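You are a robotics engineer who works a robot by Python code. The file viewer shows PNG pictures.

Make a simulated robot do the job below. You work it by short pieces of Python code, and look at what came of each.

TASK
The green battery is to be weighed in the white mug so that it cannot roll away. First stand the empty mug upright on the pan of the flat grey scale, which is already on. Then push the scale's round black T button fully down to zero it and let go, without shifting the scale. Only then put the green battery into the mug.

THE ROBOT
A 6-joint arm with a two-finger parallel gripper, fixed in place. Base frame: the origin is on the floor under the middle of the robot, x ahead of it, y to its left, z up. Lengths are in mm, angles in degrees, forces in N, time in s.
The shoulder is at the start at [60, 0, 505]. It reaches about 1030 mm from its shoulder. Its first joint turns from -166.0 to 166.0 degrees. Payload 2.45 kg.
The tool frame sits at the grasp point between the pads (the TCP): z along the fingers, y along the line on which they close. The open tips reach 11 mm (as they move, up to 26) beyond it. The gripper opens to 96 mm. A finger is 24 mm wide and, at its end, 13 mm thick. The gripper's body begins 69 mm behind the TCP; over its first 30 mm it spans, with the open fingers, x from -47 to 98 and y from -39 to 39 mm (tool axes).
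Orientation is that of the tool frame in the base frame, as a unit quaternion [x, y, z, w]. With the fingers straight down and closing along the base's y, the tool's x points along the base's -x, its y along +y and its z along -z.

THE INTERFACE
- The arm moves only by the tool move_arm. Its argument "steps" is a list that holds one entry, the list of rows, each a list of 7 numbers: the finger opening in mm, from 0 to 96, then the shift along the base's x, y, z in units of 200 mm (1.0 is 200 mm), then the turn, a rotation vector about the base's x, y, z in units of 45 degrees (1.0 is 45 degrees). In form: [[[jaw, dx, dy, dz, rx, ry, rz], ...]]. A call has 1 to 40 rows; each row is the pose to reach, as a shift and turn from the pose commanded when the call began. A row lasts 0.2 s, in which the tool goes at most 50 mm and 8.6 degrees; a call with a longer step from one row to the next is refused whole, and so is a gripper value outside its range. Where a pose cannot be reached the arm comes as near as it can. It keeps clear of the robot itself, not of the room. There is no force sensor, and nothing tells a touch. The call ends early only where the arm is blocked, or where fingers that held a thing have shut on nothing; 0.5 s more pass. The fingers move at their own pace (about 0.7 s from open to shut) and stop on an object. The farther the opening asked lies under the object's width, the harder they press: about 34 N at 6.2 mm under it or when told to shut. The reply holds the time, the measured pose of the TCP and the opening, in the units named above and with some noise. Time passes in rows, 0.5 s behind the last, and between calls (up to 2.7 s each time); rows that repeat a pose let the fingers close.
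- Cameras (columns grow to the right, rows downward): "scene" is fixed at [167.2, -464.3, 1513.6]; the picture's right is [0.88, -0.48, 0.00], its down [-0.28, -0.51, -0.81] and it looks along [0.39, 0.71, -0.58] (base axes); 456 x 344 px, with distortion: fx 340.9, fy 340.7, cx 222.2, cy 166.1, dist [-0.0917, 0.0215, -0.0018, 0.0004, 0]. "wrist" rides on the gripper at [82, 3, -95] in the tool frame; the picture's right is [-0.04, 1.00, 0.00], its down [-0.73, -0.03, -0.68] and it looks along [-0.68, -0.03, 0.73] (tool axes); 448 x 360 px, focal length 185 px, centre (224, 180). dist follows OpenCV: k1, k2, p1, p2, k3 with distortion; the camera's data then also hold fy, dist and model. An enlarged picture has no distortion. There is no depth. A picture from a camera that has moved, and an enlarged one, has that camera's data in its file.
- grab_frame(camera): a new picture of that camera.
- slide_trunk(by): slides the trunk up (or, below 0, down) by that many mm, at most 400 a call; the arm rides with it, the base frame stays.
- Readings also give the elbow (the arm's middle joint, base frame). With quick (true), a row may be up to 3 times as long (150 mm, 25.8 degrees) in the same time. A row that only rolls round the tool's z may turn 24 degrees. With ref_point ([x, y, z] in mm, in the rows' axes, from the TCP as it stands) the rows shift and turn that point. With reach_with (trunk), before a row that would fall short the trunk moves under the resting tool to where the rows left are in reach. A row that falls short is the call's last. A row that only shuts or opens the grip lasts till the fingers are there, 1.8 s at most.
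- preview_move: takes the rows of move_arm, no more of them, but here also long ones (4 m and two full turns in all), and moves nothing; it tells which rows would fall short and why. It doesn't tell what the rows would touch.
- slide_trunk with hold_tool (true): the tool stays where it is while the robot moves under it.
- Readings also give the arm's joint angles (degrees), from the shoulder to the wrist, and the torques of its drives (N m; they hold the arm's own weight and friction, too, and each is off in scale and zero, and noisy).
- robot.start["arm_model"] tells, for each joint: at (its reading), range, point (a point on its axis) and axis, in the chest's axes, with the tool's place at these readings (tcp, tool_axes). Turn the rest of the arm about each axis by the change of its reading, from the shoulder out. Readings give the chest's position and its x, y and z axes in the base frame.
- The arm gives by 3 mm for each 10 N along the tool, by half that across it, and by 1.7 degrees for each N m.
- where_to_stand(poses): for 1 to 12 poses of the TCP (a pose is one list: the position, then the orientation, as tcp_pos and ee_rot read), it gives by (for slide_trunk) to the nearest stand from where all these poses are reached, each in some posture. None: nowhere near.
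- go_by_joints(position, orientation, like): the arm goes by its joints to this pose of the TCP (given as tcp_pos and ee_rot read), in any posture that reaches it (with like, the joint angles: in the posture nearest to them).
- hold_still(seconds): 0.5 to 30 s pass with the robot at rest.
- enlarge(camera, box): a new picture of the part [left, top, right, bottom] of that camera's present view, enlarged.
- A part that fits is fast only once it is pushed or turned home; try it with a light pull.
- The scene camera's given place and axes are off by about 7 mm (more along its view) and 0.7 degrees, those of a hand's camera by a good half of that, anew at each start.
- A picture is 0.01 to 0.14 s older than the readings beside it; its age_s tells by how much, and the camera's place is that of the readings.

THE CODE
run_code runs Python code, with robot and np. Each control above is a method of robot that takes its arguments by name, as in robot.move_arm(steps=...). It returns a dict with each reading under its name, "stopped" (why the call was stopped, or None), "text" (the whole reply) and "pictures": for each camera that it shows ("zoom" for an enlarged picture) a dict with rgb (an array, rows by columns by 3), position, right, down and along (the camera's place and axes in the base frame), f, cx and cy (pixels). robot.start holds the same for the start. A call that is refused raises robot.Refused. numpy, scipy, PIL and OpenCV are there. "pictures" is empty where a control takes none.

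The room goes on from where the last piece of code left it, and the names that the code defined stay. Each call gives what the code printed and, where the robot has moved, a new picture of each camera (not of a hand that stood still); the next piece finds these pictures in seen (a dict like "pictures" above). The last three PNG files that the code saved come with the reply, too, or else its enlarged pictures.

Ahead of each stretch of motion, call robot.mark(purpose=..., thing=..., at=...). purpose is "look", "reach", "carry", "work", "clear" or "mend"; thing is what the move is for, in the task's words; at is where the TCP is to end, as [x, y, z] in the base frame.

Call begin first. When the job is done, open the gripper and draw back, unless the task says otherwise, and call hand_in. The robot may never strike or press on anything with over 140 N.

Request:
begin()

```text
The code runs in /workdir/runs/start0.
t: 0.0
tcp_pos: [359.3, -70.6, 848.0]
ee_rot: [0.0, 1.0, -0.001, 0.0]
grip_width: 96.2
joint angles: [13.4, -12.3, 0.0, 85.4, 0.0, 106.8, -13.4]
joint torques: [1.03, -6.06, -0.01, -10.5, 0.07, 0.12, 0.06]
elbow: [13.3, 9.3, 921.5]
trunk travel left (down, up): [-40.0, 110.0]
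chest position: [0.1, -0.3, 504.6]
chest axes: [[1.0, 0.0, 0.0], [0.0, 1.0, -0.0001], [0.0, 0.0001, 1.0]]
at 0 s; pictures: scene, wrist
```

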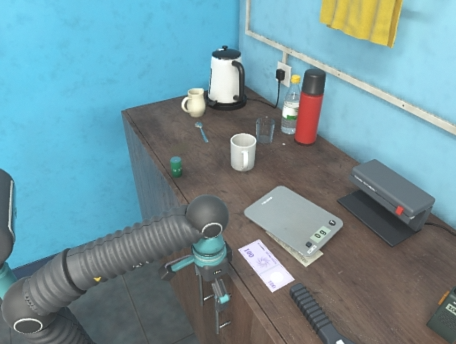

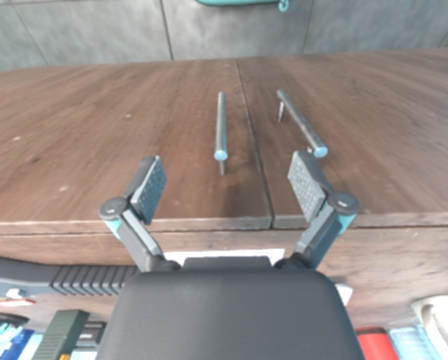

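```python
from PIL import Image
import cv2
print({k:v for k,v in robot.start.items() if k not in('pictures','text')})
for c,p in robot.start['pictures'].items():
    print(c,{k:v for k,v in p.items() if k!='rgb'})
def zoom(cam,box,name):
    r=robot.enlarge(camera=cam,box=box)
    p=r['pictures']['zoom']
    Image.fromarray(p['rgb']).save(name+'.png')
    print(name,p['rgb'].shape,{k:v for k,v in p.items() if k!='rgb'})
    return p
z1=zoom('scene',[150,100,290,205],'z1')
z2=zoom('scene',[230,175,355,270],'z2')
z3=zoom('scene',[110,30,456,344],'z3')
```

```text
{'stopped': None, 't': 0.0, 'tcp_pos': [359.3, -70.6, 848.0], 'ee_rot': [0.0, 1.0, -0.001, 0.0], 'grip_width': 96.2, 'joint angles': [13.4, -12.3, 0.0, 85.4, 0.0, 106.8, -13.4], 'joint torques': [1.03, -6.06, -0.01, -10.5, 0.07, 0.12, 0.06], 'elbow': [13.3, 9.3, 921.5], 'trunk travel left (down, up)': [-40.0, 110.0], 'chest position': [0.1, -0.3, 504.6], 'chest axes': [[1.0, 0.0, 0.0], [0.0, 1.0, -0.0001], [0.0, 0.0001, 1.0]], 'arm_model': {'at': [13.36, -12.26, 0.0, 85.44, 0.0, 106.82, -13.36], 'range': [[-164.0, 164.0], [-84.0, 118.0], [0.0, 0.0], [2.0, 147.0], [-164.0, 164.0], [-115.0, 115.0], [-172.0, 172.0]], 'point': [[60.0, 0.0, -174.9], [60.0, 0.0, 0.1], [34.2, 6.1, 122.0], [12.1, 11.3, 415.1], [115.3, -13.2, 489.0], [358.5, -71.0, 564.5], [358.5, -71.0, 494.5]], 'axis': [[0.0, 0.0001, -1.0], [0.2311, 0.9729, 0.0001], [0.0, 0.0, 0.0], [0.2311, 0.9729, 0.0001], [0.9313, -0.2212, 0.2893], [0.2311, 0.9729, 0.0], [-0.0001, 0.0, -1.0]], 'slides': [False, False, False, False, False, False, False], 'tcp': [358.5, -71.0, 342.9], 'tool_axes': [[-1.0, 0.0, 0.0001], [0.0, 1.0, 0.0], [-0.0001, 0.0, -1.0]]}}
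scene {'position': array([ 167.2, -464.3, 1513.6]), 'right': array([ 0.879 , -0.4767,  0.    ]), 'down': array([-0.2789, -0.5142, -0.8111]), 'along': array([ 0.3867,  0.713 , -0.5849]), 'f': 340.9, 'cx': 222.2, 'cy': 166.1, 'fy': 340.7, 'dist': array([-0.0917,  0.0215, -0.0018,  0.0004,  0.    ]), 'model': 'radial', 'age_s': 0.025}
wrist {'position': array([274.7, -67.3, 944.1]), 'right': array([0.042 , 0.9991, 0.    ]), 'down': array([ 0.7343, -0.0309,  0.6781]), 'along': array([ 0.6776, -0.0285, -0.7349]), 'f': 185.2, 'cx': 224.0, 'cy': 180.0, 'age_s': 0.047}
z1 (347, 456, 3) {'position': array([ 167.2, -464.3, 1513.6]), 'right': array([ 0.879 , -0.4767,  0.    ]), 'down': array([-0.2789, -0.5142, -0.8111]), 'along': array([ 0.3867,  0.713 , -0.5849]), 'f': 1102.8, 'cx': 235.2, 'cy': 217.5, 'age_s': 0.025}
z2 (347, 456, 3) {'position': array([ 167.2, -464.3, 1513.6]), 'right': array([ 0.879 , -0.4767,  0.    ]), 'down': array([-0.2789, -0.5142, -0.8111]), 'along': array([ 0.3867,  0.713 , -0.5849]), 'f': 1210.2, 'cx': -27.2, 'cy': -31.6, 'age_s': 0.025}
z3 (347, 456, 3) {'position': array([ 167.2, -464.3, 1513.6]), 'right': array([ 0.879 , -0.4767,  0.    ]), 'down': array([-0.2789, -0.5142, -0.8111]), 'along': array([ 0.3867,  0.713 , -0.5849]), 'f': 354.2, 'cx': 193.8, 'cy': 148.6, 'age_s': 0.025}
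at 0 s; pictures: z1.png, z2.png, z3.png
```

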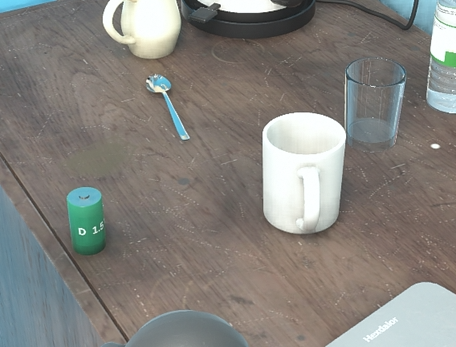

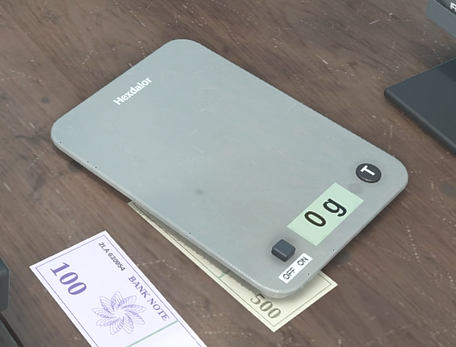

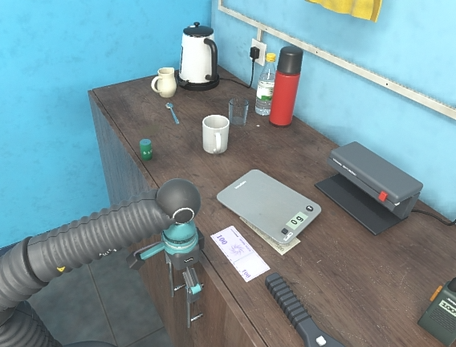

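```python
w1=zoom('wrist',[0,200,200,360],'w1')
w2=zoom('wrist',[248,200,448,360],'w2')
z4=zoom('scene',[200,220,365,344],'z4')
```

```text
w1 (360, 448, 3) {'position': array([274.7, -67.3, 944.1]), 'right': array([0.042 , 0.9991, 0.    ]), 'down': array([ 0.7343, -0.0309,  0.6781]), 'along': array([ 0.6776, -0.0285, -0.7349]), 'f': 414.8, 'cx': 501.8, 'cy': -43.2, 'age_s': 0.047}
w2 (360, 448, 3) {'position': array([274.7, -67.3, 944.1]), 'right': array([0.042 , 0.9991, 0.    ]), 'down': array([ 0.7343, -0.0309,  0.6781]), 'along': array([ 0.6776, -0.0285, -0.7349]), 'f': 414.8, 'cx': -53.8, 'cy': -43.2, 'age_s': 0.047}
z4 (347, 456, 3) {'position': array([ 167.2, -464.3, 1513.6]), 'right': array([ 0.879 , -0.4767,  0.    ]), 'down': array([-0.2789, -0.5142, -0.8111]), 'along': array([ 0.3867,  0.713 , -0.5849]), 'f': 896.4, 'cx': 62.2, 'cy': -142.4, 'age_s': 0.025}
at 0 s; pictures: w1.png, w2.png, z4.png
```

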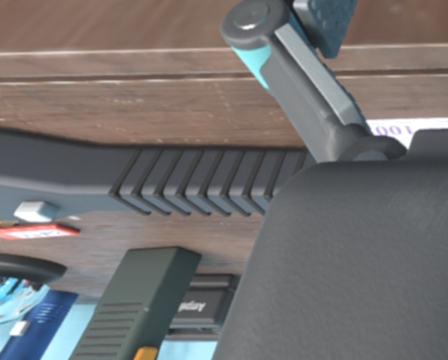

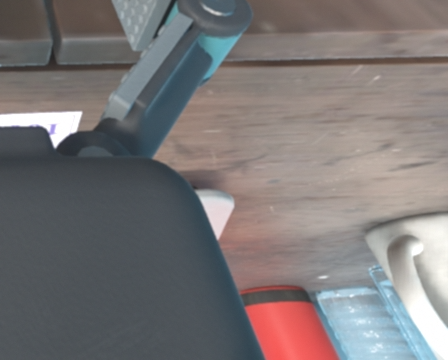

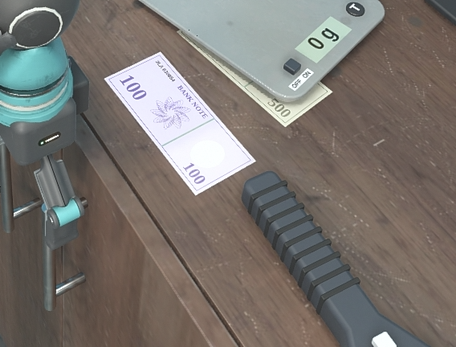

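```python
def ray(p,u,v):
    if 'dist' in p:
        K=np.array([[p['f'],0,p['cx']],[0,p.get('fy',p['f']),p['cy']],[0,0,1.]])
        x,y=cv2.undistortPoints(np.array([[[u,v]]],float),K,np.array(p['dist']))[0,0]
    else:
        x=(u-p['cx'])/p['f'];y=(v-p['cy'])/p['f']
    d=np.array(p['along'])+x*np.array(p['right'])+y*np.array(p['down'])
    return np.array(p['position'],float),d/np.linalg.norm(d)
def tri(*obs):
    A=np.zeros((3,3));b=np.zeros(3);rs=[ray(*o) for o in obs]
    for o,d in rs:
        M=np.eye(3)-np.outer(d,d);A+=M;b+=M@o
    X=np.linalg.solve(A,b)
    return X.round(1),[round(np.linalg.norm(np.cross(X-o,d)),1) for o,d in rs]
def onz(p,u,v,z):
    o,d=ray(p,u,v);return (o+d*(z-o[2])/d[2]).round(1)
def proj(p,X):
    d=np.array(X,float)-p['position'];z=d@p['along']
    return np.stack([p['cx']+p['f']*(d@p['right'])/z,p['cy']+p['f']*(d@p['down'])/z],-1)
print(tri((z4,104,80),(w2,82,112)))
print(tri((z1,435,146),(w2,323,277)))
W0=robot.start['pictures']['wrist'];S0=robot.start['pictures']['scene']
print(tri((z4,50,307),(W0,221,93)),tri((z4,8,230),(W0,280,92)))
z5=zoom('scene',[215,125,275,178],'z5')
z6=zoom('scene',[150,145,210,190],'z6')
z7=zoom('scene',[290,205,360,265],'z7')
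```

```text
(array([464.3,  -3.9, 855.4]), [np.float64(9.1), np.float64(9.1)])
(array([867.8, 340.6, 851.3]), [np.float64(11.9), np.float64(11.9)])
(array([362.8, -74.6, 674.7]), [np.float64(3.1), np.float64(3.1)]) (array([3.563e+02, 1.000e-01, 7.006e+02]), [np.float64(2.9), np.float64(2.9)])
z5 (347, 456, 3) {'position': array([ 167.2, -464.3, 1513.6]), 'right': array([ 0.879 , -0.4767,  0.    ]), 'down': array([-0.2789, -0.5142, -0.8111]), 'along': array([ 0.3867,  0.713 , -0.5849]), 'f': 2222.3, 'cx': 78.8, 'cy': 268.5, 'age_s': 0.025}
z6 (347, 456, 3) {'position': array([ 167.2, -464.3, 1513.6]), 'right': array([ 0.879 , -0.4767,  0.    ]), 'down': array([-0.2789, -0.5142, -0.8111]), 'along': array([ 0.3867,  0.713 , -0.5849]), 'f': 2573.8, 'cx': 547.7, 'cy': 162.2, 'age_s': 0.025}
z7 (347, 456, 3) {'position': array([ 167.2, -464.3, 1513.6]), 'right': array([ 0.879 , -0.4767,  0.    ]), 'down': array([-0.2789, -0.5142, -0.8111]), 'along': array([ 0.3867,  0.713 , -0.5849]), 'f': 1898.9, 'cx': -354.6, 'cy': -218.3, 'age_s': 0.025}
at 0 s; pictures: z5.png, z6.png, z7.png
```

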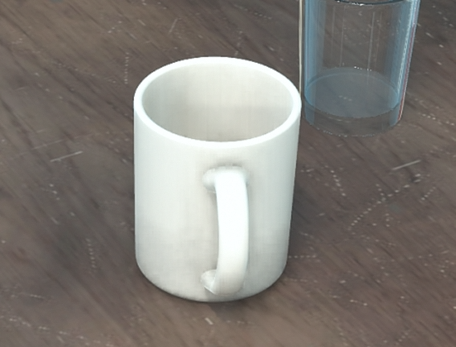

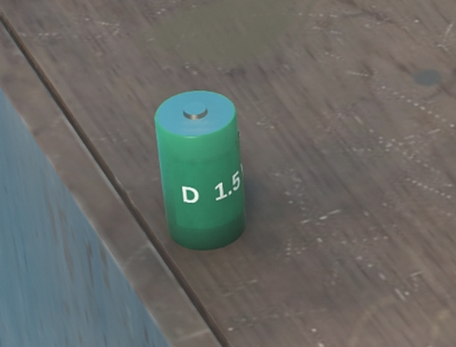

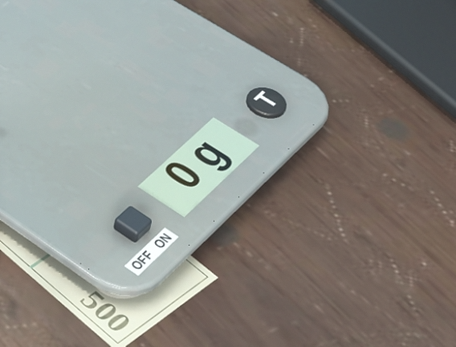

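```python
from scipy.optimize import least_squares
from scipy.spatial.transform import Rotation as Rot, Slerp
def circ(p,pts,z):
    P=np.array([onz(p,u,v,z) for u,v in pts])[:,:2]
    r=least_squares(lambda c:np.linalg.norm(P-c[:2],axis=1)-c[2],[*P.mean(0),30])
    return r.x.round(1),np.abs(r.fun).max().round(1)
rim=[(134,102),(217,57),(301,102),(217,148),(160,69),(275,69),(160,135),(275,135)]
bot=[(136,262),(155,287),(180,298),(210,302),(245,298),(270,285),(286,263)]
for zt in (840,850,860,870):
    print(zt,'mugbot',circ(z5,bot,zt+2))
    for h in (90,95,100,105): print('   rim',h,circ(z5,rim,zt+h))
    print('  bat bot',circ(z6,[(167,228),(180,244),(205,250),(230,244),(244,228)],zt),'top',circ(z6,[(155,114),(196,91),(236,114),(196,138)],zt+60))
    print('  scale',[onz(z2,u,v,zt+18) for u,v in [(42,135),(183,32),(417,176),(283,304)]],'T',onz(z7,266,100,zt+22))
    print('  edge',onz(S0,122,111,zt),onz(z6,100,175,zt),onz(z4,220,345,zt))
    print('  note',[onz(z4,u,v,zt) for u,v in [(104,80),(160,52),(256,161),(195,195)]])
print(proj(z4,[359.3,-70.6,848]),proj(z4,[359.3,-70.6-48,848]),proj(z4,[359.3,-70.6+48,848]))
z8=zoom('scene',[150,190,270,344],'z8')
```

```text
840 mugbot (array([675.9, 330.7,  39.1]), np.float64(0.7))
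   rim 90 (array([682.7, 340.4,  42.7]), np.float64(1.3))
   rim 95 (array([678.3, 333.4,  42.4]), np.float64(1.3))
   rim 100 (array([673.9, 326.5,  42. ]), np.float64(1.3))
   rim 105 (array([669.4, 319.6,  41.6]), np.float64(1.2))
  bat bot (array([460.3, 385.5,  16.6]), np.float64(0.6)) top (array([459.7, 384.1,  17.2]), np.float64(0.2))
  scale [array([542.3, 114.5, 858. ]), array([715.4, 165.9, 858. ]), array([766.2, -57. , 858. ]), array([ 600. , -101.4,  858. ])] T [734.2 -38.5 862. ]
  edge [422.  932.4 840. ] [433.  443.1 840. ] [ 423.1 -234.8  840. ]
  note [array([474.4,  18.3, 840. ]), array([540.9,  22.2, 840. ]), array([ 545.2, -122.7,  840. ]), array([ 478.9, -124.7,  840. ])]
850 mugbot (array([668.3, 318.8,  38.5]), np.float64(0.7))
   rim 90 (array([673.9, 326.5,  42. ]), np.float64(1.3))
   rim 95 (array([669.4, 319.6,  41.6]), np.float64(1.2))
   rim 100 (array([665.1, 312.8,  41.3]), np.float64(1.2))
   rim 105 (array([660.6, 305.9,  40.9]), np.float64(1.2))
  bat bot (array([455.9, 373. ,  16.5]), np.float64(0.5)) top (array([454.9, 370.3,  16.9]), np.float64(0.2))
  scale [array([536.6, 105.7, 868. ]), array([707. , 156.3, 868. ]), array([757. , -63.2, 868. ]), array([ 593.4, -107. ,  868. ])] T [725.5 -45.1 872. ]
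  edge [418.2 911.7 850. ] [429.1 429.6 850. ] [ 419.3 -238.2  850. ]
  note [array([469.8,  11.1, 850. ]), array([535.4,  15. , 850. ]), array([ 539.6, -127.7,  850. ]), array([ 474.3, -129.7,  850. ])]
860 mugbot (array([660.8, 307. ,  37.9]), np.float64(0.7))
   rim 90 (array([665.1, 312.8,  41.3]), np.float64(1.2))
   rim 95 (array([660.6, 305.9,  40.9]), np.float64(1.2))
   rim 100 (array([656.2, 299. ,  40.5]), np.float64(1.2))
   rim 105 (array([651.8, 292.1,  40.2]), np.float64(1.2))
  bat bot (array([451.6, 360.4,  16.2]), np.float64(0.5)) top (array([450.1, 356.4,  16.6]), np.float64(0.2))
  scale [array([530.9,  96.8, 878. ]), array([698.7, 146.6, 878. ]), array([747.9, -69.4, 878. ]), array([ 586.8, -112.5,  878. ])] T [716.8 -51.6 882. ]
  edge [414.5 890.9 860. ] [425.1 416.2 860. ] [ 415.5 -241.6  860. ]
  note [array([465.3,   3.9, 860. ]), array([529.8,   7.8, 860. ]), array([ 534. , -132.8,  860. ]), array([ 469.7, -134.8,  860. ])]
870 mugbot (array([653.2, 295.1,  37.3]), np.float64(0.7))
   rim 90 (array([656.2, 299. ,  40.5]), np.float64(1.2))
   rim 95 (array([651.8, 292.1,  40.2]), np.float64(1.2))
   rim 100 (array([647.4, 285.2,  39.8]), np.float64(1.2))
   rim 105 (array([643. , 278.3,  39.4]), np.float64(1.2))
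  bat bot (array([447.2, 347.7,  15.9]), np.float64(0.6)) top (array([445.4, 342.6,  16.3]), np.float64(0.2))
  scale [array([525.2,  88. , 888. ]), array([690.3, 137. , 888. ]), array([738.8, -75.6, 888. ]), array([ 580.2, -118. ,  888. ])] T [708.1 -58.1 892. ]
  edge [410.7 870.2 870. ] [421.2 402.7 870. ] [ 411.7 -245.   870. ]
  note [array([460.7,  -3.2, 870. ]), array([5.243e+02, 5.000e-01, 8.700e+02]), array([ 528.4, -137.9,  870. ]), array([ 465. , -139.8,  870. ])]
[ 39.53308258 199.45554401] [ 67.32622179 247.09005927] [ 14.18351404 156.0090517 ]
z8 (347, 456, 3) {'position': array([ 167.2, -464.3, 1513.6]), 'right': array([ 0.879 , -0.4767,  0.    ]), 'down': array([-0.2789, -0.5142, -0.8111]), 'along': array([ 0.3867,  0.713 , -0.5849]), 'f': 739.6, 'cx': 255.4, 'cy': -52.1, 'age_s': 0.025}
at 0 s; pictures: z8.png
```

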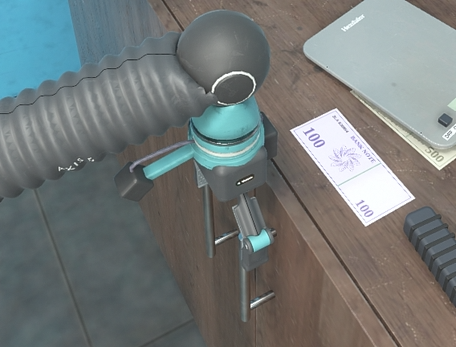

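```python
R0=Rot.from_quat([0,1,0,0])
def ori(az,tilt,taz=None):
    # hand yawed by az, fingers leaning outward by tilt toward azimuth taz
    if taz is None: taz=az
    ax=np.array([np.sin(np.radians(taz)),-np.cos(np.radians(taz)),0])
    return Rot.from_rotvec(ax*np.radians(tilt))*Rot.from_euler('z',az,degrees=True)*R0
print(ori(0,30).as_matrix().round(2))
def P(p,R): return [float(x) for x in list(p)+list(R.as_quat())]
poses={'mug':P([669,319,920],ori(40,35)),'mugup':P([640,295,985],ori(40,35)),'place':P([638,50,940],ori(0,35)),
'T':P([716,-47,895],ori(15,20,0)),'bat':P([455,371,915],ori(30,8)),'over':P([625,50,1035],ori(5,25)),'in':P([638,50,940],ori(5,8))}
for k,v in poses.items():
    print(k,robot.where_to_stand(poses=[v])['text'])
print(robot.where_to_stand(poses=list(poses.values()))['text'])
w3=zoom('wrist',[80,130,200,280],'w3')
w4=zoom('wrist',[260,130,380,280],'w4')
z9=zoom('scene',[160,240,245,325],'z9')
```

```text
[[-0.87  0.    0.5 ]
 [ 0.    1.    0.  ]
 [-0.5   0.   -0.87]]
mug by: 100.0
mugup by: None
place by: 100.0
T by: None
bat by: 100.0
over by: None
in by: None
by: None
w3 (360, 448, 3) {'position': array([274.7, -67.3, 944.1]), 'right': array([0.042 , 0.9991, 0.    ]), 'down': array([ 0.7343, -0.0309,  0.6781]), 'along': array([ 0.6776, -0.0285, -0.7349]), 'f': 444.4, 'cx': 425.6, 'cy': 120.0, 'age_s': 0.047}
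w4 (360, 448, 3) {'position': array([274.7, -67.3, 944.1]), 'right': array([0.042 , 0.9991, 0.    ]), 'down': array([ 0.7343, -0.0309,  0.6781]), 'along': array([ 0.6776, -0.0285, -0.7349]), 'f': 444.4, 'cx': -6.4, 'cy': 120.0, 'age_s': 0.047}
z9 (347, 456, 3) {'position': array([ 167.2, -464.3, 1513.6]), 'right': array([ 0.879 , -0.4767,  0.    ]), 'down': array([-0.2789, -0.5142, -0.8111]), 'along': array([ 0.3867,  0.713 , -0.5849]), 'f': 1331.2, 'cx': 307.0, 'cy': -290.4, 'age_s': 0.025}
at 0 s; pictures: scene, wrist, w3.png, w4.png, z9.png
```

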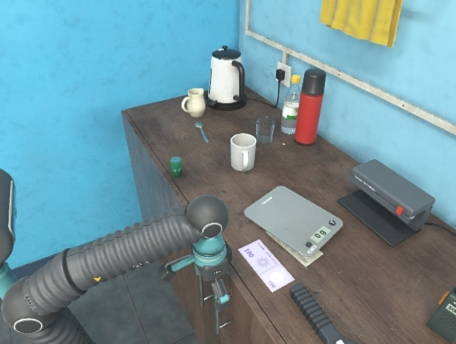

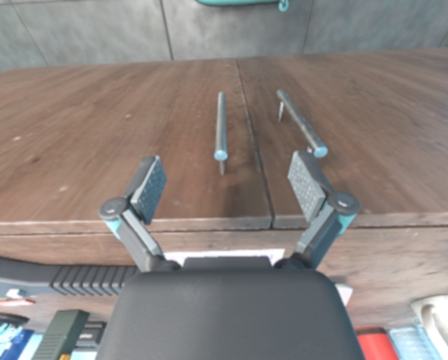

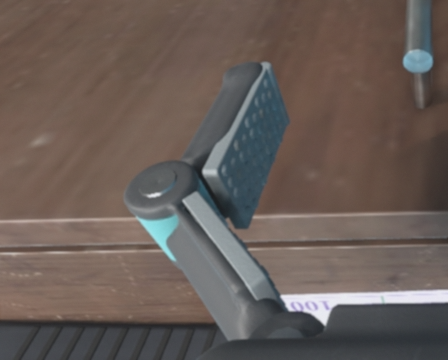

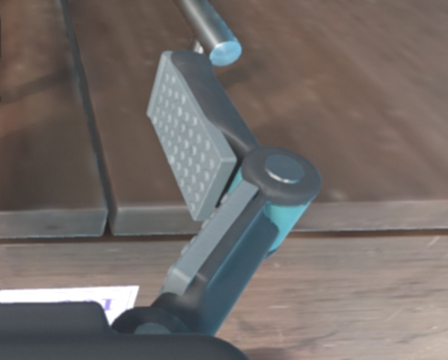

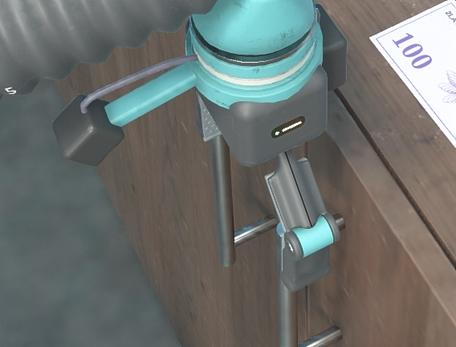

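```python
AM=robot.start['arm_model']
def fk(q,chest):
    R=np.eye(3);t=np.zeros(3);pts=[]
    for i in range(7):
        a=np.array(AM['axis'][i]);p=np.array(AM['point'][i])
        pts.append(R@p+t+chest)
        if np.linalg.norm(a)<.5: continue
        Ri=Rot.from_rotvec(a/np.linalg.norm(a)*np.radians(q[i]-AM['at'][i])).as_matrix()
        t=t+R@(p-Ri@p);R=R@Ri
    return R@np.array(AM['tcp'])+t+chest,Rot.from_matrix(R@np.array(AM['tool_axes']).T),np.array(pts)
rg=np.array(AM['range']);idx=[0,1,3,4,5,6]
def ik(p,R,chest,q0=None):
    q0=np.array(AM['at'] if q0 is None else q0,float)
    def f(x):
        q=np.zeros(7);q[idx]=x;pp,RR,_=fk(q,chest)
        return np.r_[pp-p,(RR*R.inv()).as_rotvec()*300]
    r=least_squares(f,np.clip(q0[idx],rg[idx,0]+.01,rg[idx,1]-.01),bounds=(rg[idx,0],rg[idx,1]))
    q=np.zeros(7);q[idx]=r.x
    return q.round(1),round(float(np.linalg.norm(r.fun)),1)
ch=np.array([0,0,614.6])
for k,v in poses.items():
    R=Rot.from_quat(v[3:]);q,e=ik(np.array(v[:3]),R,ch)
    w=np.array(v[:3])-R.apply([0,0,221.6])
    print(k,q,e,np.linalg.norm(w-ch-[60,0,0]).round())
# finger geometry in tool frame
tp=np.array(robot.start['tcp_pos']);tR=Rot.from_quat(robot.start['ee_rot'])
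def toolpt(p,u,v,ax,val,tp=tp,tR=tR):
    o,d=ray(p,u,v);o=tR.inv().apply(o-tp);d=tR.inv().apply(d)
    return (o+d*(val-o[ax])/d[ax]).round(1)
print('L pad',[toolpt(w3,u,v,1,-48) for u,v in [(270,63),(290,120),(248,227),(217,172)]])
print('R pad',[toolpt(w4,u,v,1,48) for u,v in [(162,52),(147,113),(194,219),(222,160)]])
print('L knuckle',[toolpt(w3,u,v,0,13) for u,v in [(158,183),(124,198),(195,175)]])
print('R knuckle',[toolpt(w4,u,v,0,13) for u,v in [(285,167),(321,180),(245,160)]])
for t in (5,10,15,20,25,30,35,40):
    print(t,[robot.where_to_stand(poses=[P(p,ori(5,t))])['text'] for p in ([638,50,940],[625,50,1035],[716,-47,895])])
```

```text
mug [-24.9  22.5   0.   55.6   9.3  68.  -16. ] 0.0 745.0
mugup [-23.9  20.7   0.   48.    9.4  77.5 -15.4] 0.0 764.0
place [-6.3  5.5  0.  75.9 -4.  63.8  7. ] 0.0 680.0
T [  4.6  26.2   0.   49.6   1.6  84.3 -19.5] 0.0 760.0
bat [-44.   15.2   0.   61.2  -1.9  95.8  13.7] 0.0 730.0
over [-5.1 18.6  0.  38.9 -0.  97.4  0.1] 0.0 781.0
in [ -5.   24.6   0.   43.1   0.  104.3  -0. ] 0.0 774.0
L pad [array([  6.6, -48. ,  16.7]), array([-17.8, -48. ,  17.2]), array([-14. , -48. , -28.7]), array([  8.5, -48. , -29. ])]
R pad [array([11.4, 48. ,  9.4]), array([-11.4,  48. ,   8.9]), array([ -8.1,  48. , -33.2]), array([ 13.6,  48. , -33.6])]
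L knuckle [array([ 13. , -56.8, -35.5]), array([ 13. , -62.3, -39.3]), array([ 13. , -49.6, -33.6])]
R knuckle [array([ 13. ,  60.2, -35.6]), array([ 13. ,  65.6, -39.2]), array([ 13. ,  53. , -33.3])]
5 ['by: None', 'by: None', 'by: None']
10 ['by: None', 'by: None', 'by: None']
15 ['by: 100.0', 'by: None', 'by: None']
20 ['by: 100.0', 'by: None', 'by: None']
25 ['by: 100.0', 'by: None', 'by: 100.0']
30 ['by: 100.0', 'by: None', 'by: 100.0']
35 ['by: 100.0', 'by: 100.0', 'by: 100.0']
40 ['by: 100.0', 'by: 100.0', 'by: 100.0']
at 0 s; pictures: scene, wrist
```

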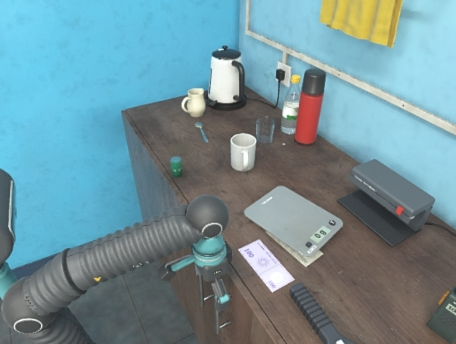

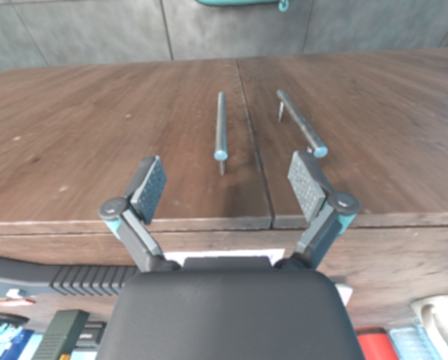

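```python
robot.mark(purpose='reach',thing='white mug',at=[669,319,920])
st=robot.slide_trunk(by=110)
print(st['text'])
```

```text
t: 1.9
tcp_pos: [357.9, -70.9, 957.9]
ee_rot: [0.0, 1.0, -0.001, 0.0]
grip_width: 96.2
joint angles: [13.3, -12.3, 0.0, 85.7, 0.0, 106.7, -13.3]
joint torques: [0.64, -5.55, -0.35, -10.96, 0.06, 0.2, 0.03]
elbow: [11.6, 10.6, 1027.8]
trunk travel left (down, up): [-150.0, 0.0]
chest position: [-0.6, 0.0, 615.9]
chest axes: [[1.0, 0.0, 0.0], [0.0, 1.0, -0.0001], [0.0, 0.0001, 1.0]]
at 2 s; pictures: scene, wrist
```

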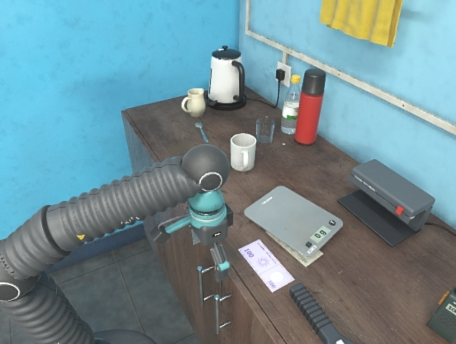

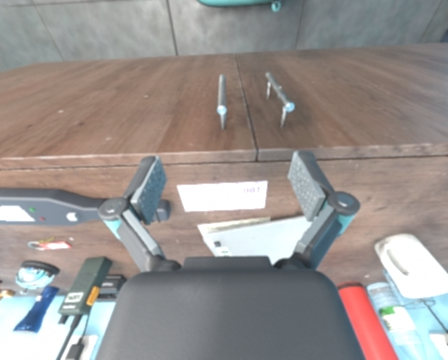

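```python
st1=st
W1=seen['wrist']
w5=zoom('wrist',[165,140,315,260],'w5')
w6=zoom('wrist',[328,215,448,311],'w6')
z10=zoom('scene',[150,200,290,305],'z10')
```

```text
w5 (360, 448, 3) {'position': array([ 274.3,  -67.2, 1051.8]), 'right': array([4.110e-02, 9.992e-01, 2.000e-04]), 'down': array([ 0.7347, -0.0304,  0.6777]), 'along': array([ 0.6771, -0.0277, -0.7353]), 'f': 553.0, 'cx': 176.2, 'cy': 120.3, 'age_s': 0.025}
w6 (360, 448, 3) {'position': array([ 274.3,  -67.2, 1051.8]), 'right': array([4.110e-02, 9.992e-01, 2.000e-04]), 'down': array([ 0.7347, -0.0304,  0.6777]), 'along': array([ 0.6771, -0.0277, -0.7353]), 'f': 691.3, 'cx': -388.3, 'cy': -129.9, 'age_s': 0.025}
z10 (347, 456, 3) {'position': array([ 167.2, -464.3, 1513.6]), 'right': array([ 0.879 , -0.4767,  0.    ]), 'down': array([-0.2789, -0.5142, -0.8111]), 'along': array([ 0.3867,  0.713 , -0.5849]), 'f': 1087.1, 'cx': 235.3, 'cy': -107.4, 'age_s': 0.037}
at 2 s; pictures: w5.png, w6.png, z10.png
```

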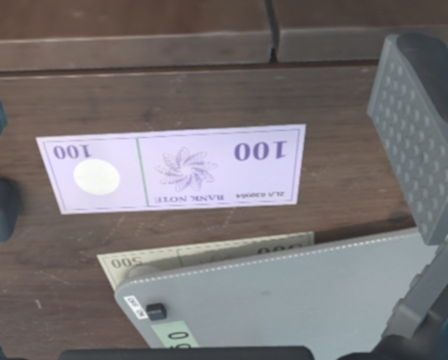

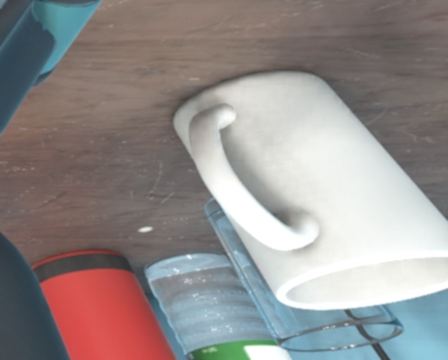

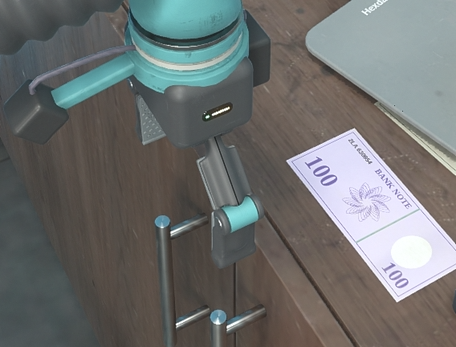

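```python
def corr(p,c):
    M=np.array([p['right'],p['down'],p['along']],float).T
    q=dict(p);q['position']=np.array(p['position'])+M@c[:3]
    M2=M@Rot.from_rotvec(np.radians(c[3:])).as_matrix()
    q['right'],q['down'],q['along']=M2.T
    return q
def isscene(p): return p['position'][2]>1500
def intool(p,tp,tR):
    q=dict(p);q['position']=tR.inv().apply(p['position']-tp)
    for k in('right','down','along'):q[k]=tR.inv().apply(p[k])
    return q
w3t=intool(w3,tp,tR);w4t=intool(w4,tp,tR)
print({k:v for k,v in w3t.items() if k!='rgb'})
print(intool(w5,np.array(st1['tcp_pos']),Rot.from_quat(st1['ee_rot']))['position'])
OB={'A':[(z4,104,80),(w2,82,112),(w5,306,124),(z10,286,160)],
'B':[(z4,160,52),(w5,297,204),(z10,354,128)],
'C':[(z4,256,161),(w5,62,214)],
'D':[(z4,195,195),(w5,36,138),(z10,397,302)],
'E':[(z2,273,332),(z4,286,127),(w5,97,255)],
'S':[(z1,435,146),(w2,323,277),(w6,145,229)],
'H1':[(z10,218,316),(W1,222,111),(w3,418,61)],
'H2':[(z10,163,220),(w4,226,53),(W1,289,108)],
'SW':[(z7,132,219),(w5,156,314)]}
ONT=set('ABCDES')
FING=[(w3t,270,63,(1,-1,0)),(w3t,290,120,(-1,-1,0)),(w3t,248,227,(-1,-1,1)),(w3t,217,172,(1,-1,1)),
(w4t,162,52,(1,1,0)),(w4t,147,113,(-1,1,0)),(w4t,194,219,(-1,1,1)),(w4t,222,160,(1,1,1))]
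def bundle(verbose=True):
    global CS,CW,ZT,PT
    names=list(OB);X0=np.array([tri(*OB[n])[0] for n in names])
    def f(x):
        cs,cw,zt,fw,ft,fb=x[:6],x[6:12],x[12],x[13],x[14],x[15];X=x[16:].reshape(-1,3);r=[]
        r+=list(cs/[4,4,8,.45,.45,.45])+list(cw/[2.5,2.5,4,.3,.3,.3])+[(fw-11.5)/1,(ft-11)/1]
        for n,Xi in zip(names,X):
            for p,u,v in OB[n]:
                q=corr(p,cs if isscene(p) else cw)
                dist=(Xi-q['position'])@q['along']
                s=np.hypot(1,(0 if isscene(p) else .6)*p['f']/dist)
                r+=list((proj(q,Xi)-[u,v])/s)
            if n in ONT:r.append((Xi[2]-zt)/.5)
        for p,u,v,(a,b,c) in FING:
            r+=list((proj(corr(p,cw),[a*fw,b*48,fb if c else ft])-[u,v])/4)
        return np.array(r)
    r=least_squares(f,np.r_[np.zeros(12),850,11,11,-31,X0.ravel()])
    x=r.x;CS,CW,ZT=x[:6],x[6:12],x[12];PT=dict(zip(names,x[16:].reshape(-1,3).round(1)))
    sd=np.sqrt(np.diag(np.linalg.inv(r.jac.T@r.jac)))
    print('cs',CS.round(2),'cw',CW.round(2),'zt',ZT.round(1),'+-',sd[12].round(1),x[13:16].round(1),'rms',np.sqrt((r.fun**2).mean()).round(2),np.abs(r.fun).max().round(1));print(PT)
bundle()
def C(p): return corr(p,CS if isscene(p) else CW)
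print('mugbot',circ(C(z5),bot,ZT+2))
for h in (90,95,100): print(h,circ(C(z5),rim,ZT+h))
print('handle top attach',tri((C(z5),222,178),(C(w6),303,228)),'low',tri((C(z5),214,281),(C(w6),222,116)))
print('bat',circ(C(z6),[(155,114),(196,91),(236,114),(196,138)],ZT+59))
print('scale',[onz(C(z2),u,v,ZT+18) for u,v in [(42,135),(183,32),(417,176),(283,304)]],'T',onz(C(z7),266,100,ZT+22))
print('glass',onz(C(z1),371,133,ZT))
```

```text
{'position': array([ 84.6       ,   3.10779359, -96.10640779]), 'right': array([-0.042    ,  0.999098 , -0.0019982]), 'down': array([-0.7343    , -0.03225614, -0.67803684]), 'along': array([-0.6776    , -0.02703014,  0.73495553]), 'f': 444.4, 'cx': 425.6, 'cy': 120.0, 'age_s': 0.047}
[ 83.6          3.51219279 -93.90721219]
cs [ 3.61  5.76  3.36 -0.91  0.35  0.03] cw [-1.36 -0.07 -1.67  0.01 -0.11 -0.08] zt 848.5 +- 1.8 [ 11.4  10.7 -31.7] rms 0.51 2.0
{'A': array([466.4, -11.5, 848.6]), 'B': array([530. ,  -9.3, 848.6]), 'C': array([ 534.4, -148. ,  848.5]), 'D': array([ 470.5, -149.8,  848.6]), 'E': array([ 578.4, -133.1,  848.5]), 'S': array([852. , 316.9, 848.6]), 'H1': array([373.3, -76.1, 803.2]), 'H2': array([374. ,  15.9, 802.7]), 'SW': array([613.5, -95.4, 872.3])}
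mugbot (array([657.8, 281.8,  37.5]), np.float64(0.6))
90 (array([660.9, 286.2,  40.1]), np.float64(1.3))
95 (array([656.6, 279.7,  39.7]), np.float64(1.3))
100 (array([652.3, 273. ,  39.3]), np.float64(1.2))
handle top attach (array([641. , 250.1, 923.1]), [np.float64(1.0), np.float64(1.0)]) low (array([636.5, 244.9, 867.8]), [np.float64(0.5), np.float64(0.5)])
bat (array([450.5, 332.3,  16.2]), np.float64(0.0))
scale [array([530.4,  77.9, 866.5]), array([695.7, 125. , 866.5]), array([746.1, -87.1, 866.5]), array([ 586.8, -128.3,  866.5])] T [715.1 -69.3 870.5]
glass [805.7 372.2 848.5]
at 2 s; pictures: none, as the robot has not moved
```

```python
cmd_p=np.array([358.5,-71.0,957.7]);cmd_R=R0
def plan(wps,v=38,w=6.5,blend=25,ease=True):
    # wps: list of (pos,R,jaw); smooth path from the commanded pose
    ps=[cmd_p]+[np.array(a[0],float) for a in wps];Rs=[cmd_R]+[a[1] for a in wps];js=[cmd_j]+[a[2] for a in wps]
    vs=[a[3] if len(a)>3 else v for a in wps]
    T=[0]
    for i in range(len(wps)):
        T.append(T[-1]+max(np.linalg.norm(ps[i+1]-ps[i])/vs[i],np.degrees((Rs[i+1]*Rs[i].inv()).magnitude())/w,.5))
    T=np.array(T);sl=Slerp(T,Rot.concatenate(Rs));ps=np.array(ps)
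    ramp=min(2.,T[-1]) if ease else 0;n=int(np.ceil(T[-1]+ramp));tt=np.linspace(0,n,n*20+1)
    vel=np.minimum(1,np.minimum(tt,n-tt)/ramp) if ease else np.ones_like(tt)
    s=np.r_[0,np.cumsum((vel[1:]+vel[:-1])/2)];s=np.clip(s/s[-1]*T[-1],0,T[-1])[20::20]
    out=[]
    for t in s:
        h=min(.8,t,T[-1]-t) if blend else 0
        ts=t+np.linspace(-h,h,9)
        p=np.array([np.interp(ts,T,ps[:,k]).mean() for k in range(3)])
        out.append((p,sl(t),float(np.interp(t,T,js))))
    return out
def rows(pl): return [[float(j)]+[float(x) for x in (p-cmd_p)/200]+[float(x) for x in np.degrees((R*cmd_R.inv()).as_rotvec())/45] for p,R,j in pl]
def prev(pl): print(robot.preview_move(steps=[rows(pl)])['text'])
def go(pl):
    global cmd_p,cmd_R,cmd_j,st
    st=robot.move_arm(steps=[rows(pl)])
    cmd_p,cmd_R,cmd_j=pl[-1]
    print(len(pl),'rows',st['text']);print('stopped',st['stopped'],'err',(np.array(st['tcp_pos'])-cmd_p).round(1),np.degrees((Rot.from_quat(st['ee_rot'])*cmd_R.inv()).as_rotvec()).round(2))
    return st
cmd_j=96.
Rm=ori(45,30);gm=np.array([657,281,908.])
pre=gm-Rm.apply([0,0,85])
pl=plan([(pre+[-45,-50,22],ori(40,28),96),(pre,Rm,96)])
prev(pl)
ch=np.array([0,0,615.]);q=None
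for p,R,j in pl:
    q,e=ik(p,R,ch,q);print(p.round(),q,e)
```

```text
every row is in reach
[364. -64. 959.] [ 12.2 -12.    0.   85.1   0.4 106.3 -13. ] 0.0
[381. -44. 962.] [  8.8 -11.    0.   83.7   1.5 104.9 -12.3] 0.0
[403. -17. 967.] [  4.5  -9.5   0.   81.7   2.8 102.7 -11.6] 0.0
[426.  11. 971.] [  0.6  -7.8   0.   79.6   3.9 100.5 -11.4] 0.0
[448.  38. 976.] [ -2.8  -5.7   0.   77.1   4.8  98.2 -11.7] 0.0
[470.  65. 981.] [ -6.   -3.5   0.   74.5   5.7  95.9 -12.5] 0.0
[493.  92. 985.] [ -8.7  -1.    0.   71.6   6.6  93.7 -13.6] 0.0
[515. 119. 990.] [-11.2   1.8   0.   68.3   7.5  91.6 -15.1] 0.0
[537. 146. 994.] [-13.3   4.7   0.   64.6   8.5  89.6 -16.9] 0.0
[560. 174. 999.] [-15.2   8.    0.   60.5   9.5  88.  -19. ] 0.0
[ 582.  200. 1000.] [-16.8  11.3   0.   56.8  10.7  85.9 -21.5] 0.0
[604. 226. 993.] [-18.2  15.3   0.   52.7  11.5  85.3 -22.5] 0.0
[621. 245. 984.] [-19.2  18.4   0.   49.8  12.3  84.5 -23.4] 0.0
[627. 251. 982.] [-19.5  19.5   0.   48.8  12.5  84.4 -23.7] 0.0
at 2 s; pictures: scene, wrist
```

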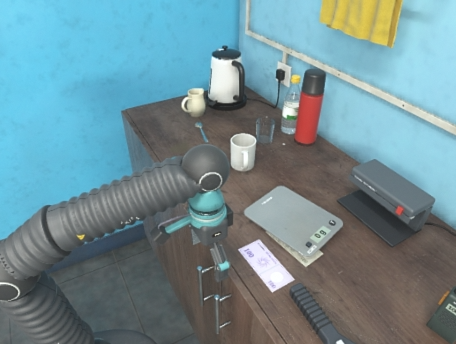

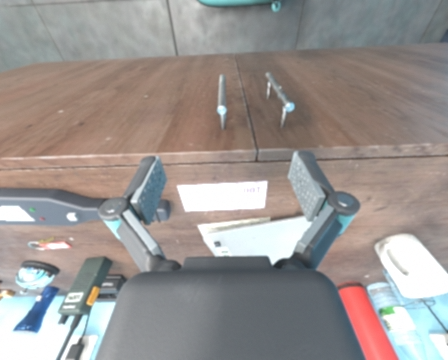

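```python
robot.mark(purpose='reach',thing='white mug',at=[657,281,908])
st2=go(pl)
w7=zoom('wrist',[134,40,314,184],'w7')
z11=zoom('scene',[180,70,310,180],'z11')
```

```text
14 rows t: 5.3
tcp_pos: [626.3, 251.3, 980.3]
ee_rot: [-0.37, 0.893, 0.099, 0.237]
grip_width: 96.2
joint angles: [-19.6, 19.5, 0.0, 48.9, 12.3, 84.4, -23.7]
joint torques: [1.02, -21.39, -0.19, -10.45, 0.5, -0.69, -0.05]
elbow: [227.3, 60.3, 994.2]
joints allow a turn about the tool's z of: [190.0, -140.0]
trunk travel left (down, up): [-150.0, 0.0]
chest position: [-0.6, 0.1, 615.9]
chest axes: [[1.0, 0.0, -0.0001], [0.0, 1.0, -0.0002], [0.0001, 0.0002, 1.0]]
stopped None err [-0.6  0.4 -1.3] [-0.11  0.23  0.03]
w7 (360, 448, 3) {'position': array([ 538.9,  168.7, 1021.4]), 'right': array([-0.6822,  0.7309,  0.0185]), 'down': array([0.2325, 0.1928, 0.9533]), 'along': array([ 0.6932,  0.6547, -0.3015]), 'f': 460.9, 'cx': 224.0, 'cy': 349.2, 'age_s': 0.044}
z11 (347, 456, 3) {'position': array([ 167.2, -464.3, 1513.6]), 'right': array([ 0.879 , -0.4767,  0.    ]), 'down': array([-0.2789, -0.5142, -0.8111]), 'along': array([ 0.3867,  0.713 , -0.5849]), 'f': 1062.4, 'cx': 155.8, 'cy': 303.0, 'age_s': 0.056}
at 5 s; pictures: scene, wrist, w7.png, z11.png
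```

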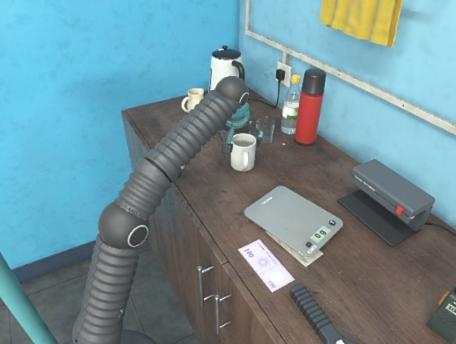

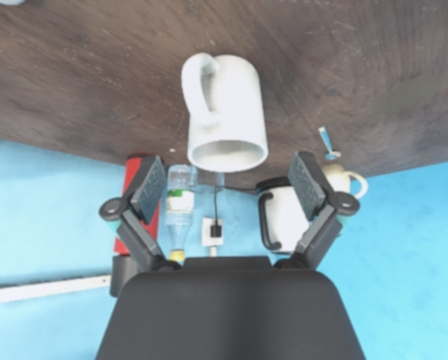

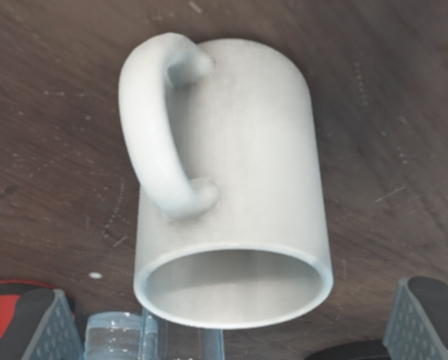

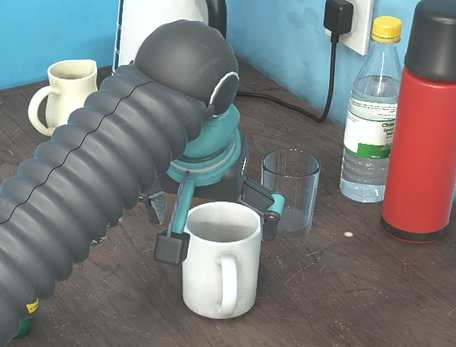

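```python
W2=seen['wrist']
OB['S'].append((w7,95,275.5))
OB['spoon']=[(z1,186,138),(W2,321,128)]
bundle()
rimw=[(134,285),(333,283),(235,330),(235,242),(170,316),(300,315),(170,254),(300,253)]
def fitrim(sets,x0):
    def f(x):
        r=[]
        for p,pts,wt in sets:
            for u,v in pts:
                o,d=ray(C(p),u,v);X=o+d*(x[2]-o[2])/d[2]
                r.append(wt*(np.linalg.norm(X[:2]-x[:2])-x[3]))
        return r
    r=least_squares(f,x0);return r.x.round(1),np.round(r.fun,1)
m,res=fitrim([(z5,rim,.6),(w7,rimw,1)],[657,281,943,40]);print(m,res)
for z in (938,942,946):print(z,circ(C(w7),rimw,z))
print('in tool',Rm.inv().apply(m[:3]-st2['tcp_pos']))
print('handle',tri((C(z5),222,178),(C(w6),303,228),(C(w7),200,195)),tri((C(z5),214,281),(C(w6),222,116),(C(w7),198,66)), tri((C(z5),233,240),(C(w7),145,95)))
w8=zoom('wrist',[178,115,278,195],'w8')
```

```text
cs [ 2.86  7.17 -1.9  -0.66  0.36 -0.07] cw [-1.85  0.17 -2.73 -0.04  0.11 -0.14] zt 848.7 +- 1.8 [ 11.5  10.4 -32.4] rms 0.55 1.8
{'A': array([467. , -10.5, 848.9]), 'B': array([531. ,  -8. , 848.7]), 'C': array([ 535.5, -147.7,  848.7]), 'D': array([ 471.2, -149.7,  848.7]), 'E': array([ 579.9, -132.6,  848.6]), 'S': array([857.9, 324. , 848.8]), 'H1': array([373.2, -75.9, 803.7]), 'H2': array([373.9,  16.6, 803.2]), 'SW': array([615.4, -94.5, 872.4]), 'spoon': array([619.3, 461.8, 853.5])}
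[657.7 284.4 946.1  39.3] [-0.3 -0.5  0.8  1.9 -1.3  1.   1.5  0.9 -0.4 -0.4  3.4  0.1 -3.3 -0.4
 -0.4 -0.9]
938 (array([670.4, 297.8,  43.2]), np.float64(3.4))
942 (array([664.1, 291.5,  41.1]), np.float64(3.3))
946 (array([657.8, 285.3,  39. ]), np.float64(3.1))
in tool [-22.3980221    1.20208153  52.4222625 ]
handle (array([642.7, 254. , 923.8]), [np.float64(1.0), np.float64(1.0), np.float64(0.7)]) (array([641.4, 252.2, 866.1]), [np.float64(1.0), np.float64(0.4), np.float64(0.6)]) (array([630.7, 222.7, 911.1]), [np.float64(0.6), np.float64(0.6)])
w8 (360, 448, 3) {'position': array([ 538.9,  168.7, 1021.4]), 'right': array([-0.6822,  0.7309,  0.0185]), 'down': array([0.2325, 0.1928, 0.9533]), 'along': array([ 0.6932,  0.6547, -0.3015]), 'f': 829.5, 'cx': 206.1, 'cy': 292.0, 'age_s': 0.044}
at 5 s; pictures: w8.png
```

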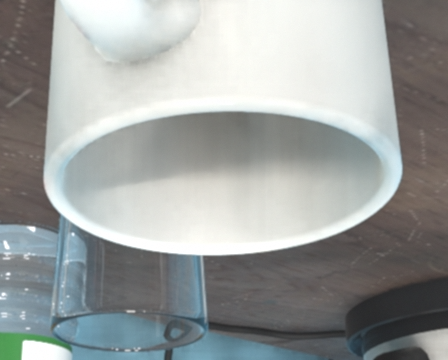

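```python
gm=np.array([660,286,910.])
robot.mark(purpose='reach',thing='white mug',at=gm.tolist())
pl=plan([(gm,Rm,96)],v=22)
pl+=[(gm,Rm,84),(gm,Rm,70),(gm,Rm,70)]
st3=go(pl)
z12=zoom('scene',[195,100,295,185],'z12')
```

```text
9 rows t: 8.0
tcp_pos: [661.1, 286.8, 909.9]
ee_rot: [-0.37, 0.892, 0.1, 0.239]
grip_width: 76.9
joint angles: [-21.7, 22.1, 0.0, 56.4, 12.0, 73.9, -23.8]
joint torques: [0.13, -22.7, -0.29, -11.8, 0.32, -0.68, 0.05]
elbow: [239.7, 71.3, 985.4]
joints allow a turn about the tool's z of: [190.0, -140.0]
trunk travel left (down, up): [-150.0, 0.0]
chest position: [-0.6, 0.1, 615.9]
chest axes: [[1.0, 0.0, -0.0001], [0.0, 1.0, -0.0002], [0.0001, 0.0002, 1.0]]
stopped None err [ 1.1  0.8 -0.1] [0.09 0.04 0.08]
z12 (347, 456, 3) {'position': array([ 167.2, -464.3, 1513.6]), 'right': array([ 0.879 , -0.4767,  0.    ]), 'down': array([-0.2789, -0.5142, -0.8111]), 'along': array([ 0.3867,  0.713 , -0.5849]), 'f': 1382.3, 'cx': 134.6, 'cy': 269.6, 'age_s': 0.041}
at 8 s; pictures: scene, wrist, z12.png
```

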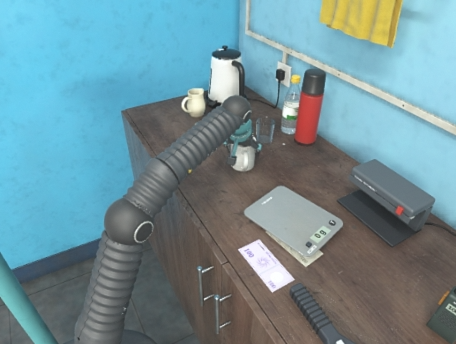

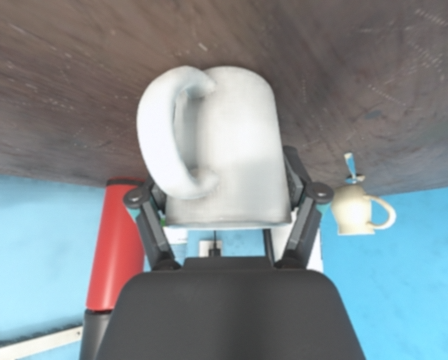

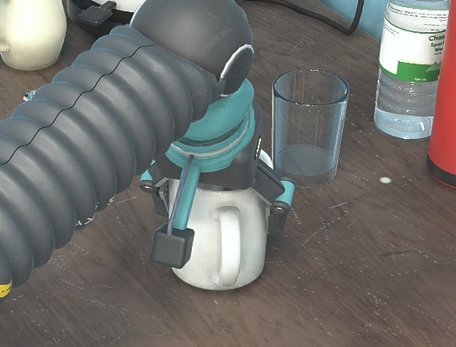

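```python
W3=seen['wrist']
print(tri((C(z7),137,187),(C(w5),190,320)),tri((C(z7),185,216),(C(w5),151,325)),tri((C(z7),152,252),(C(w5),136,307)))
zs=866
cn=np.array([onz(C(z2),u,v,zs) for u,v in [(42,135),(183,32),(417,176),(283,304)]]);print(cn,cn.mean(0))
print('T',onz(C(z7),266,100,zs+3),'disp',[onz(C(z7),u,v,zs) for u,v in [(137,187),(213,118),(259,145),(185,216)]],'logo',onz(C(z2),133,90,zs))
z13=zoom('scene',[238,178,348,272],'z13')
z14=zoom('scene',[238,195,298,245],'z14')
```

```text
(array([637.2, -74.1, 863.4]), [np.float64(1.4), np.float64(1.4)]) (array([ 641.3, -100.5,  866. ]), [np.float64(0.4), np.float64(0.4)]) (array([ 615.4, -108.9,  866.2]), [np.float64(0.3), np.float64(0.3)])
[[ 532.1   80.9  866. ]
 [ 699.4  129.1  866. ]
 [ 750.   -85.2  866. ]
 [ 588.8 -127.3  866. ]] [ 6.42575e+02 -6.25000e-01  8.66000e+02]
T [719.5 -66.7 869. ] disp [array([634.2, -77.2, 866. ]), array([692.5, -61.7, 866. ]), array([699.4, -84.3, 866. ]), array([ 641.7, -100. ,  866. ])] logo [621.4  89.7 866. ]
z13 (347, 456, 3) {'position': array([ 167.2, -464.3, 1513.6]), 'right': array([ 0.879 , -0.4767,  0.    ]), 'down': array([-0.2789, -0.5142, -0.8111]), 'along': array([ 0.3867,  0.713 , -0.5849]), 'f': 1224.6, 'cx': -31.5, 'cy': -42.9, 'age_s': 0.041}
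z14 (347, 456, 3) {'position': array([ 167.2, -464.3, 1513.6]), 'right': array([ 0.879 , -0.4767,  0.    ]), 'down': array([-0.2789, -0.5142, -0.8111]), 'along': array([ 0.3867,  0.713 , -0.5849]), 'f': 2323.1, 'cx': -86.8, 'cy': -197.4, 'age_s': 0.041}
at 8 s; pictures: z13.png, z14.png
```

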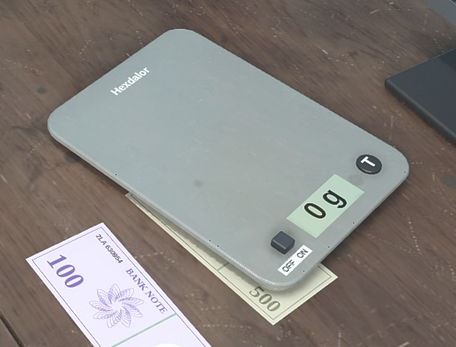

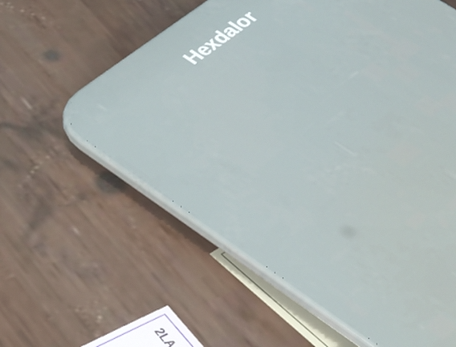

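```python
pm=np.array([633,22,927.]);Rp=ori(0,30)
robot.mark(purpose='carry',thing='white mug',at=pm.tolist())
pl=plan([(gm+[-4,-8,48],ori(44,30),70,22),(pm+[0,10,32],ori(1,30),70,36),(pm+[0,0,8],Rp,70,16),(pm,Rp,70,7)])
prev(pl)
st4=go(pl)
z15=zoom('scene',[235,160,355,270],'z15')
```

```text
every row is in reach
14 rows t: 11.2
tcp_pos: [631.9, 22.4, 927.2]
ee_rot: [0.001, 0.966, 0.0, 0.259]
grip_width: 76.9
joint angles: [-2.8, 6.8, 0.0, 74.7, -1.6, 68.5, 3.1]
joint torques: [1.19, -16.02, -0.33, -12.33, 0.07, -0.72, 0.0]
elbow: [151.5, 4.1, 1022.8]
joints allow a turn about the tool's z of: [170.0, -170.0]
trunk travel left (down, up): [-150.0, 0.0]
chest position: [-0.6, 0.1, 616.0]
chest axes: [[1.0, 0.0, 0.0], [0.0, 1.0, -0.0001], [0.0, 0.0001, 1.0]]
stopped None err [-1.1  0.4  0.2] [ 0.03 -0.02 -0.11]
z15 (347, 456, 3) {'position': array([ 167.2, -464.3, 1513.6]), 'right': array([ 0.879 , -0.4767,  0.    ]), 'down': array([-0.2789, -0.5142, -0.8111]), 'along': array([ 0.3867,  0.713 , -0.5849]), 'f': 1049.0, 'cx': -0.8, 'cy': 18.8, 'age_s': 0.044}
at 11 s; pictures: scene, wrist, z15.png
```

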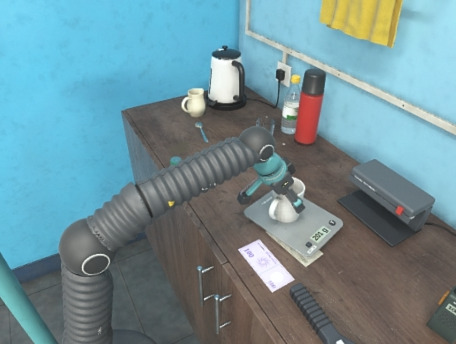

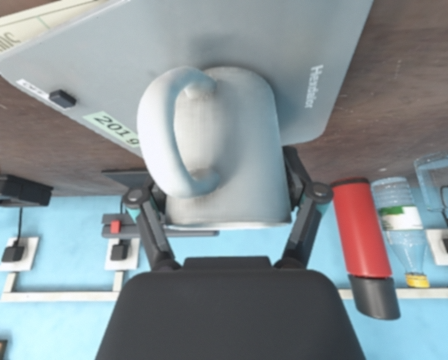

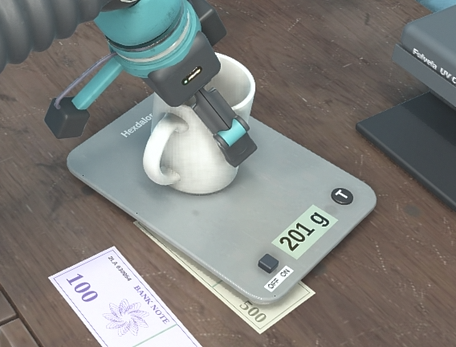

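```python
W4=seen['wrist']
w9=zoom('wrist',[0,55,150,175],'w9')
z16=zoom('scene',[312,207,352,237],'z16')
```

```text
w9 (360, 448, 3) {'position': array([512.9,  25.2, 970.1]), 'right': array([0.0369, 0.9991, 0.0191]), 'down': array([ 0.2964, -0.0292,  0.9546]), 'along': array([ 0.9543, -0.0296, -0.2972]), 'f': 553.0, 'cx': 669.0, 'cy': 374.1, 'age_s': 0.032}
z16 (347, 456, 3) {'position': array([ 167.2, -464.3, 1513.6]), 'right': array([ 0.879 , -0.4767,  0.    ]), 'down': array([-0.2789, -0.5142, -0.8111]), 'along': array([ 0.3867,  0.713 , -0.5849]), 'f': 3739.8, 'cx': -992.9, 'cy': -449.8, 'age_s': 0.044}
at 11 s; pictures: w9.png, z16.png
```

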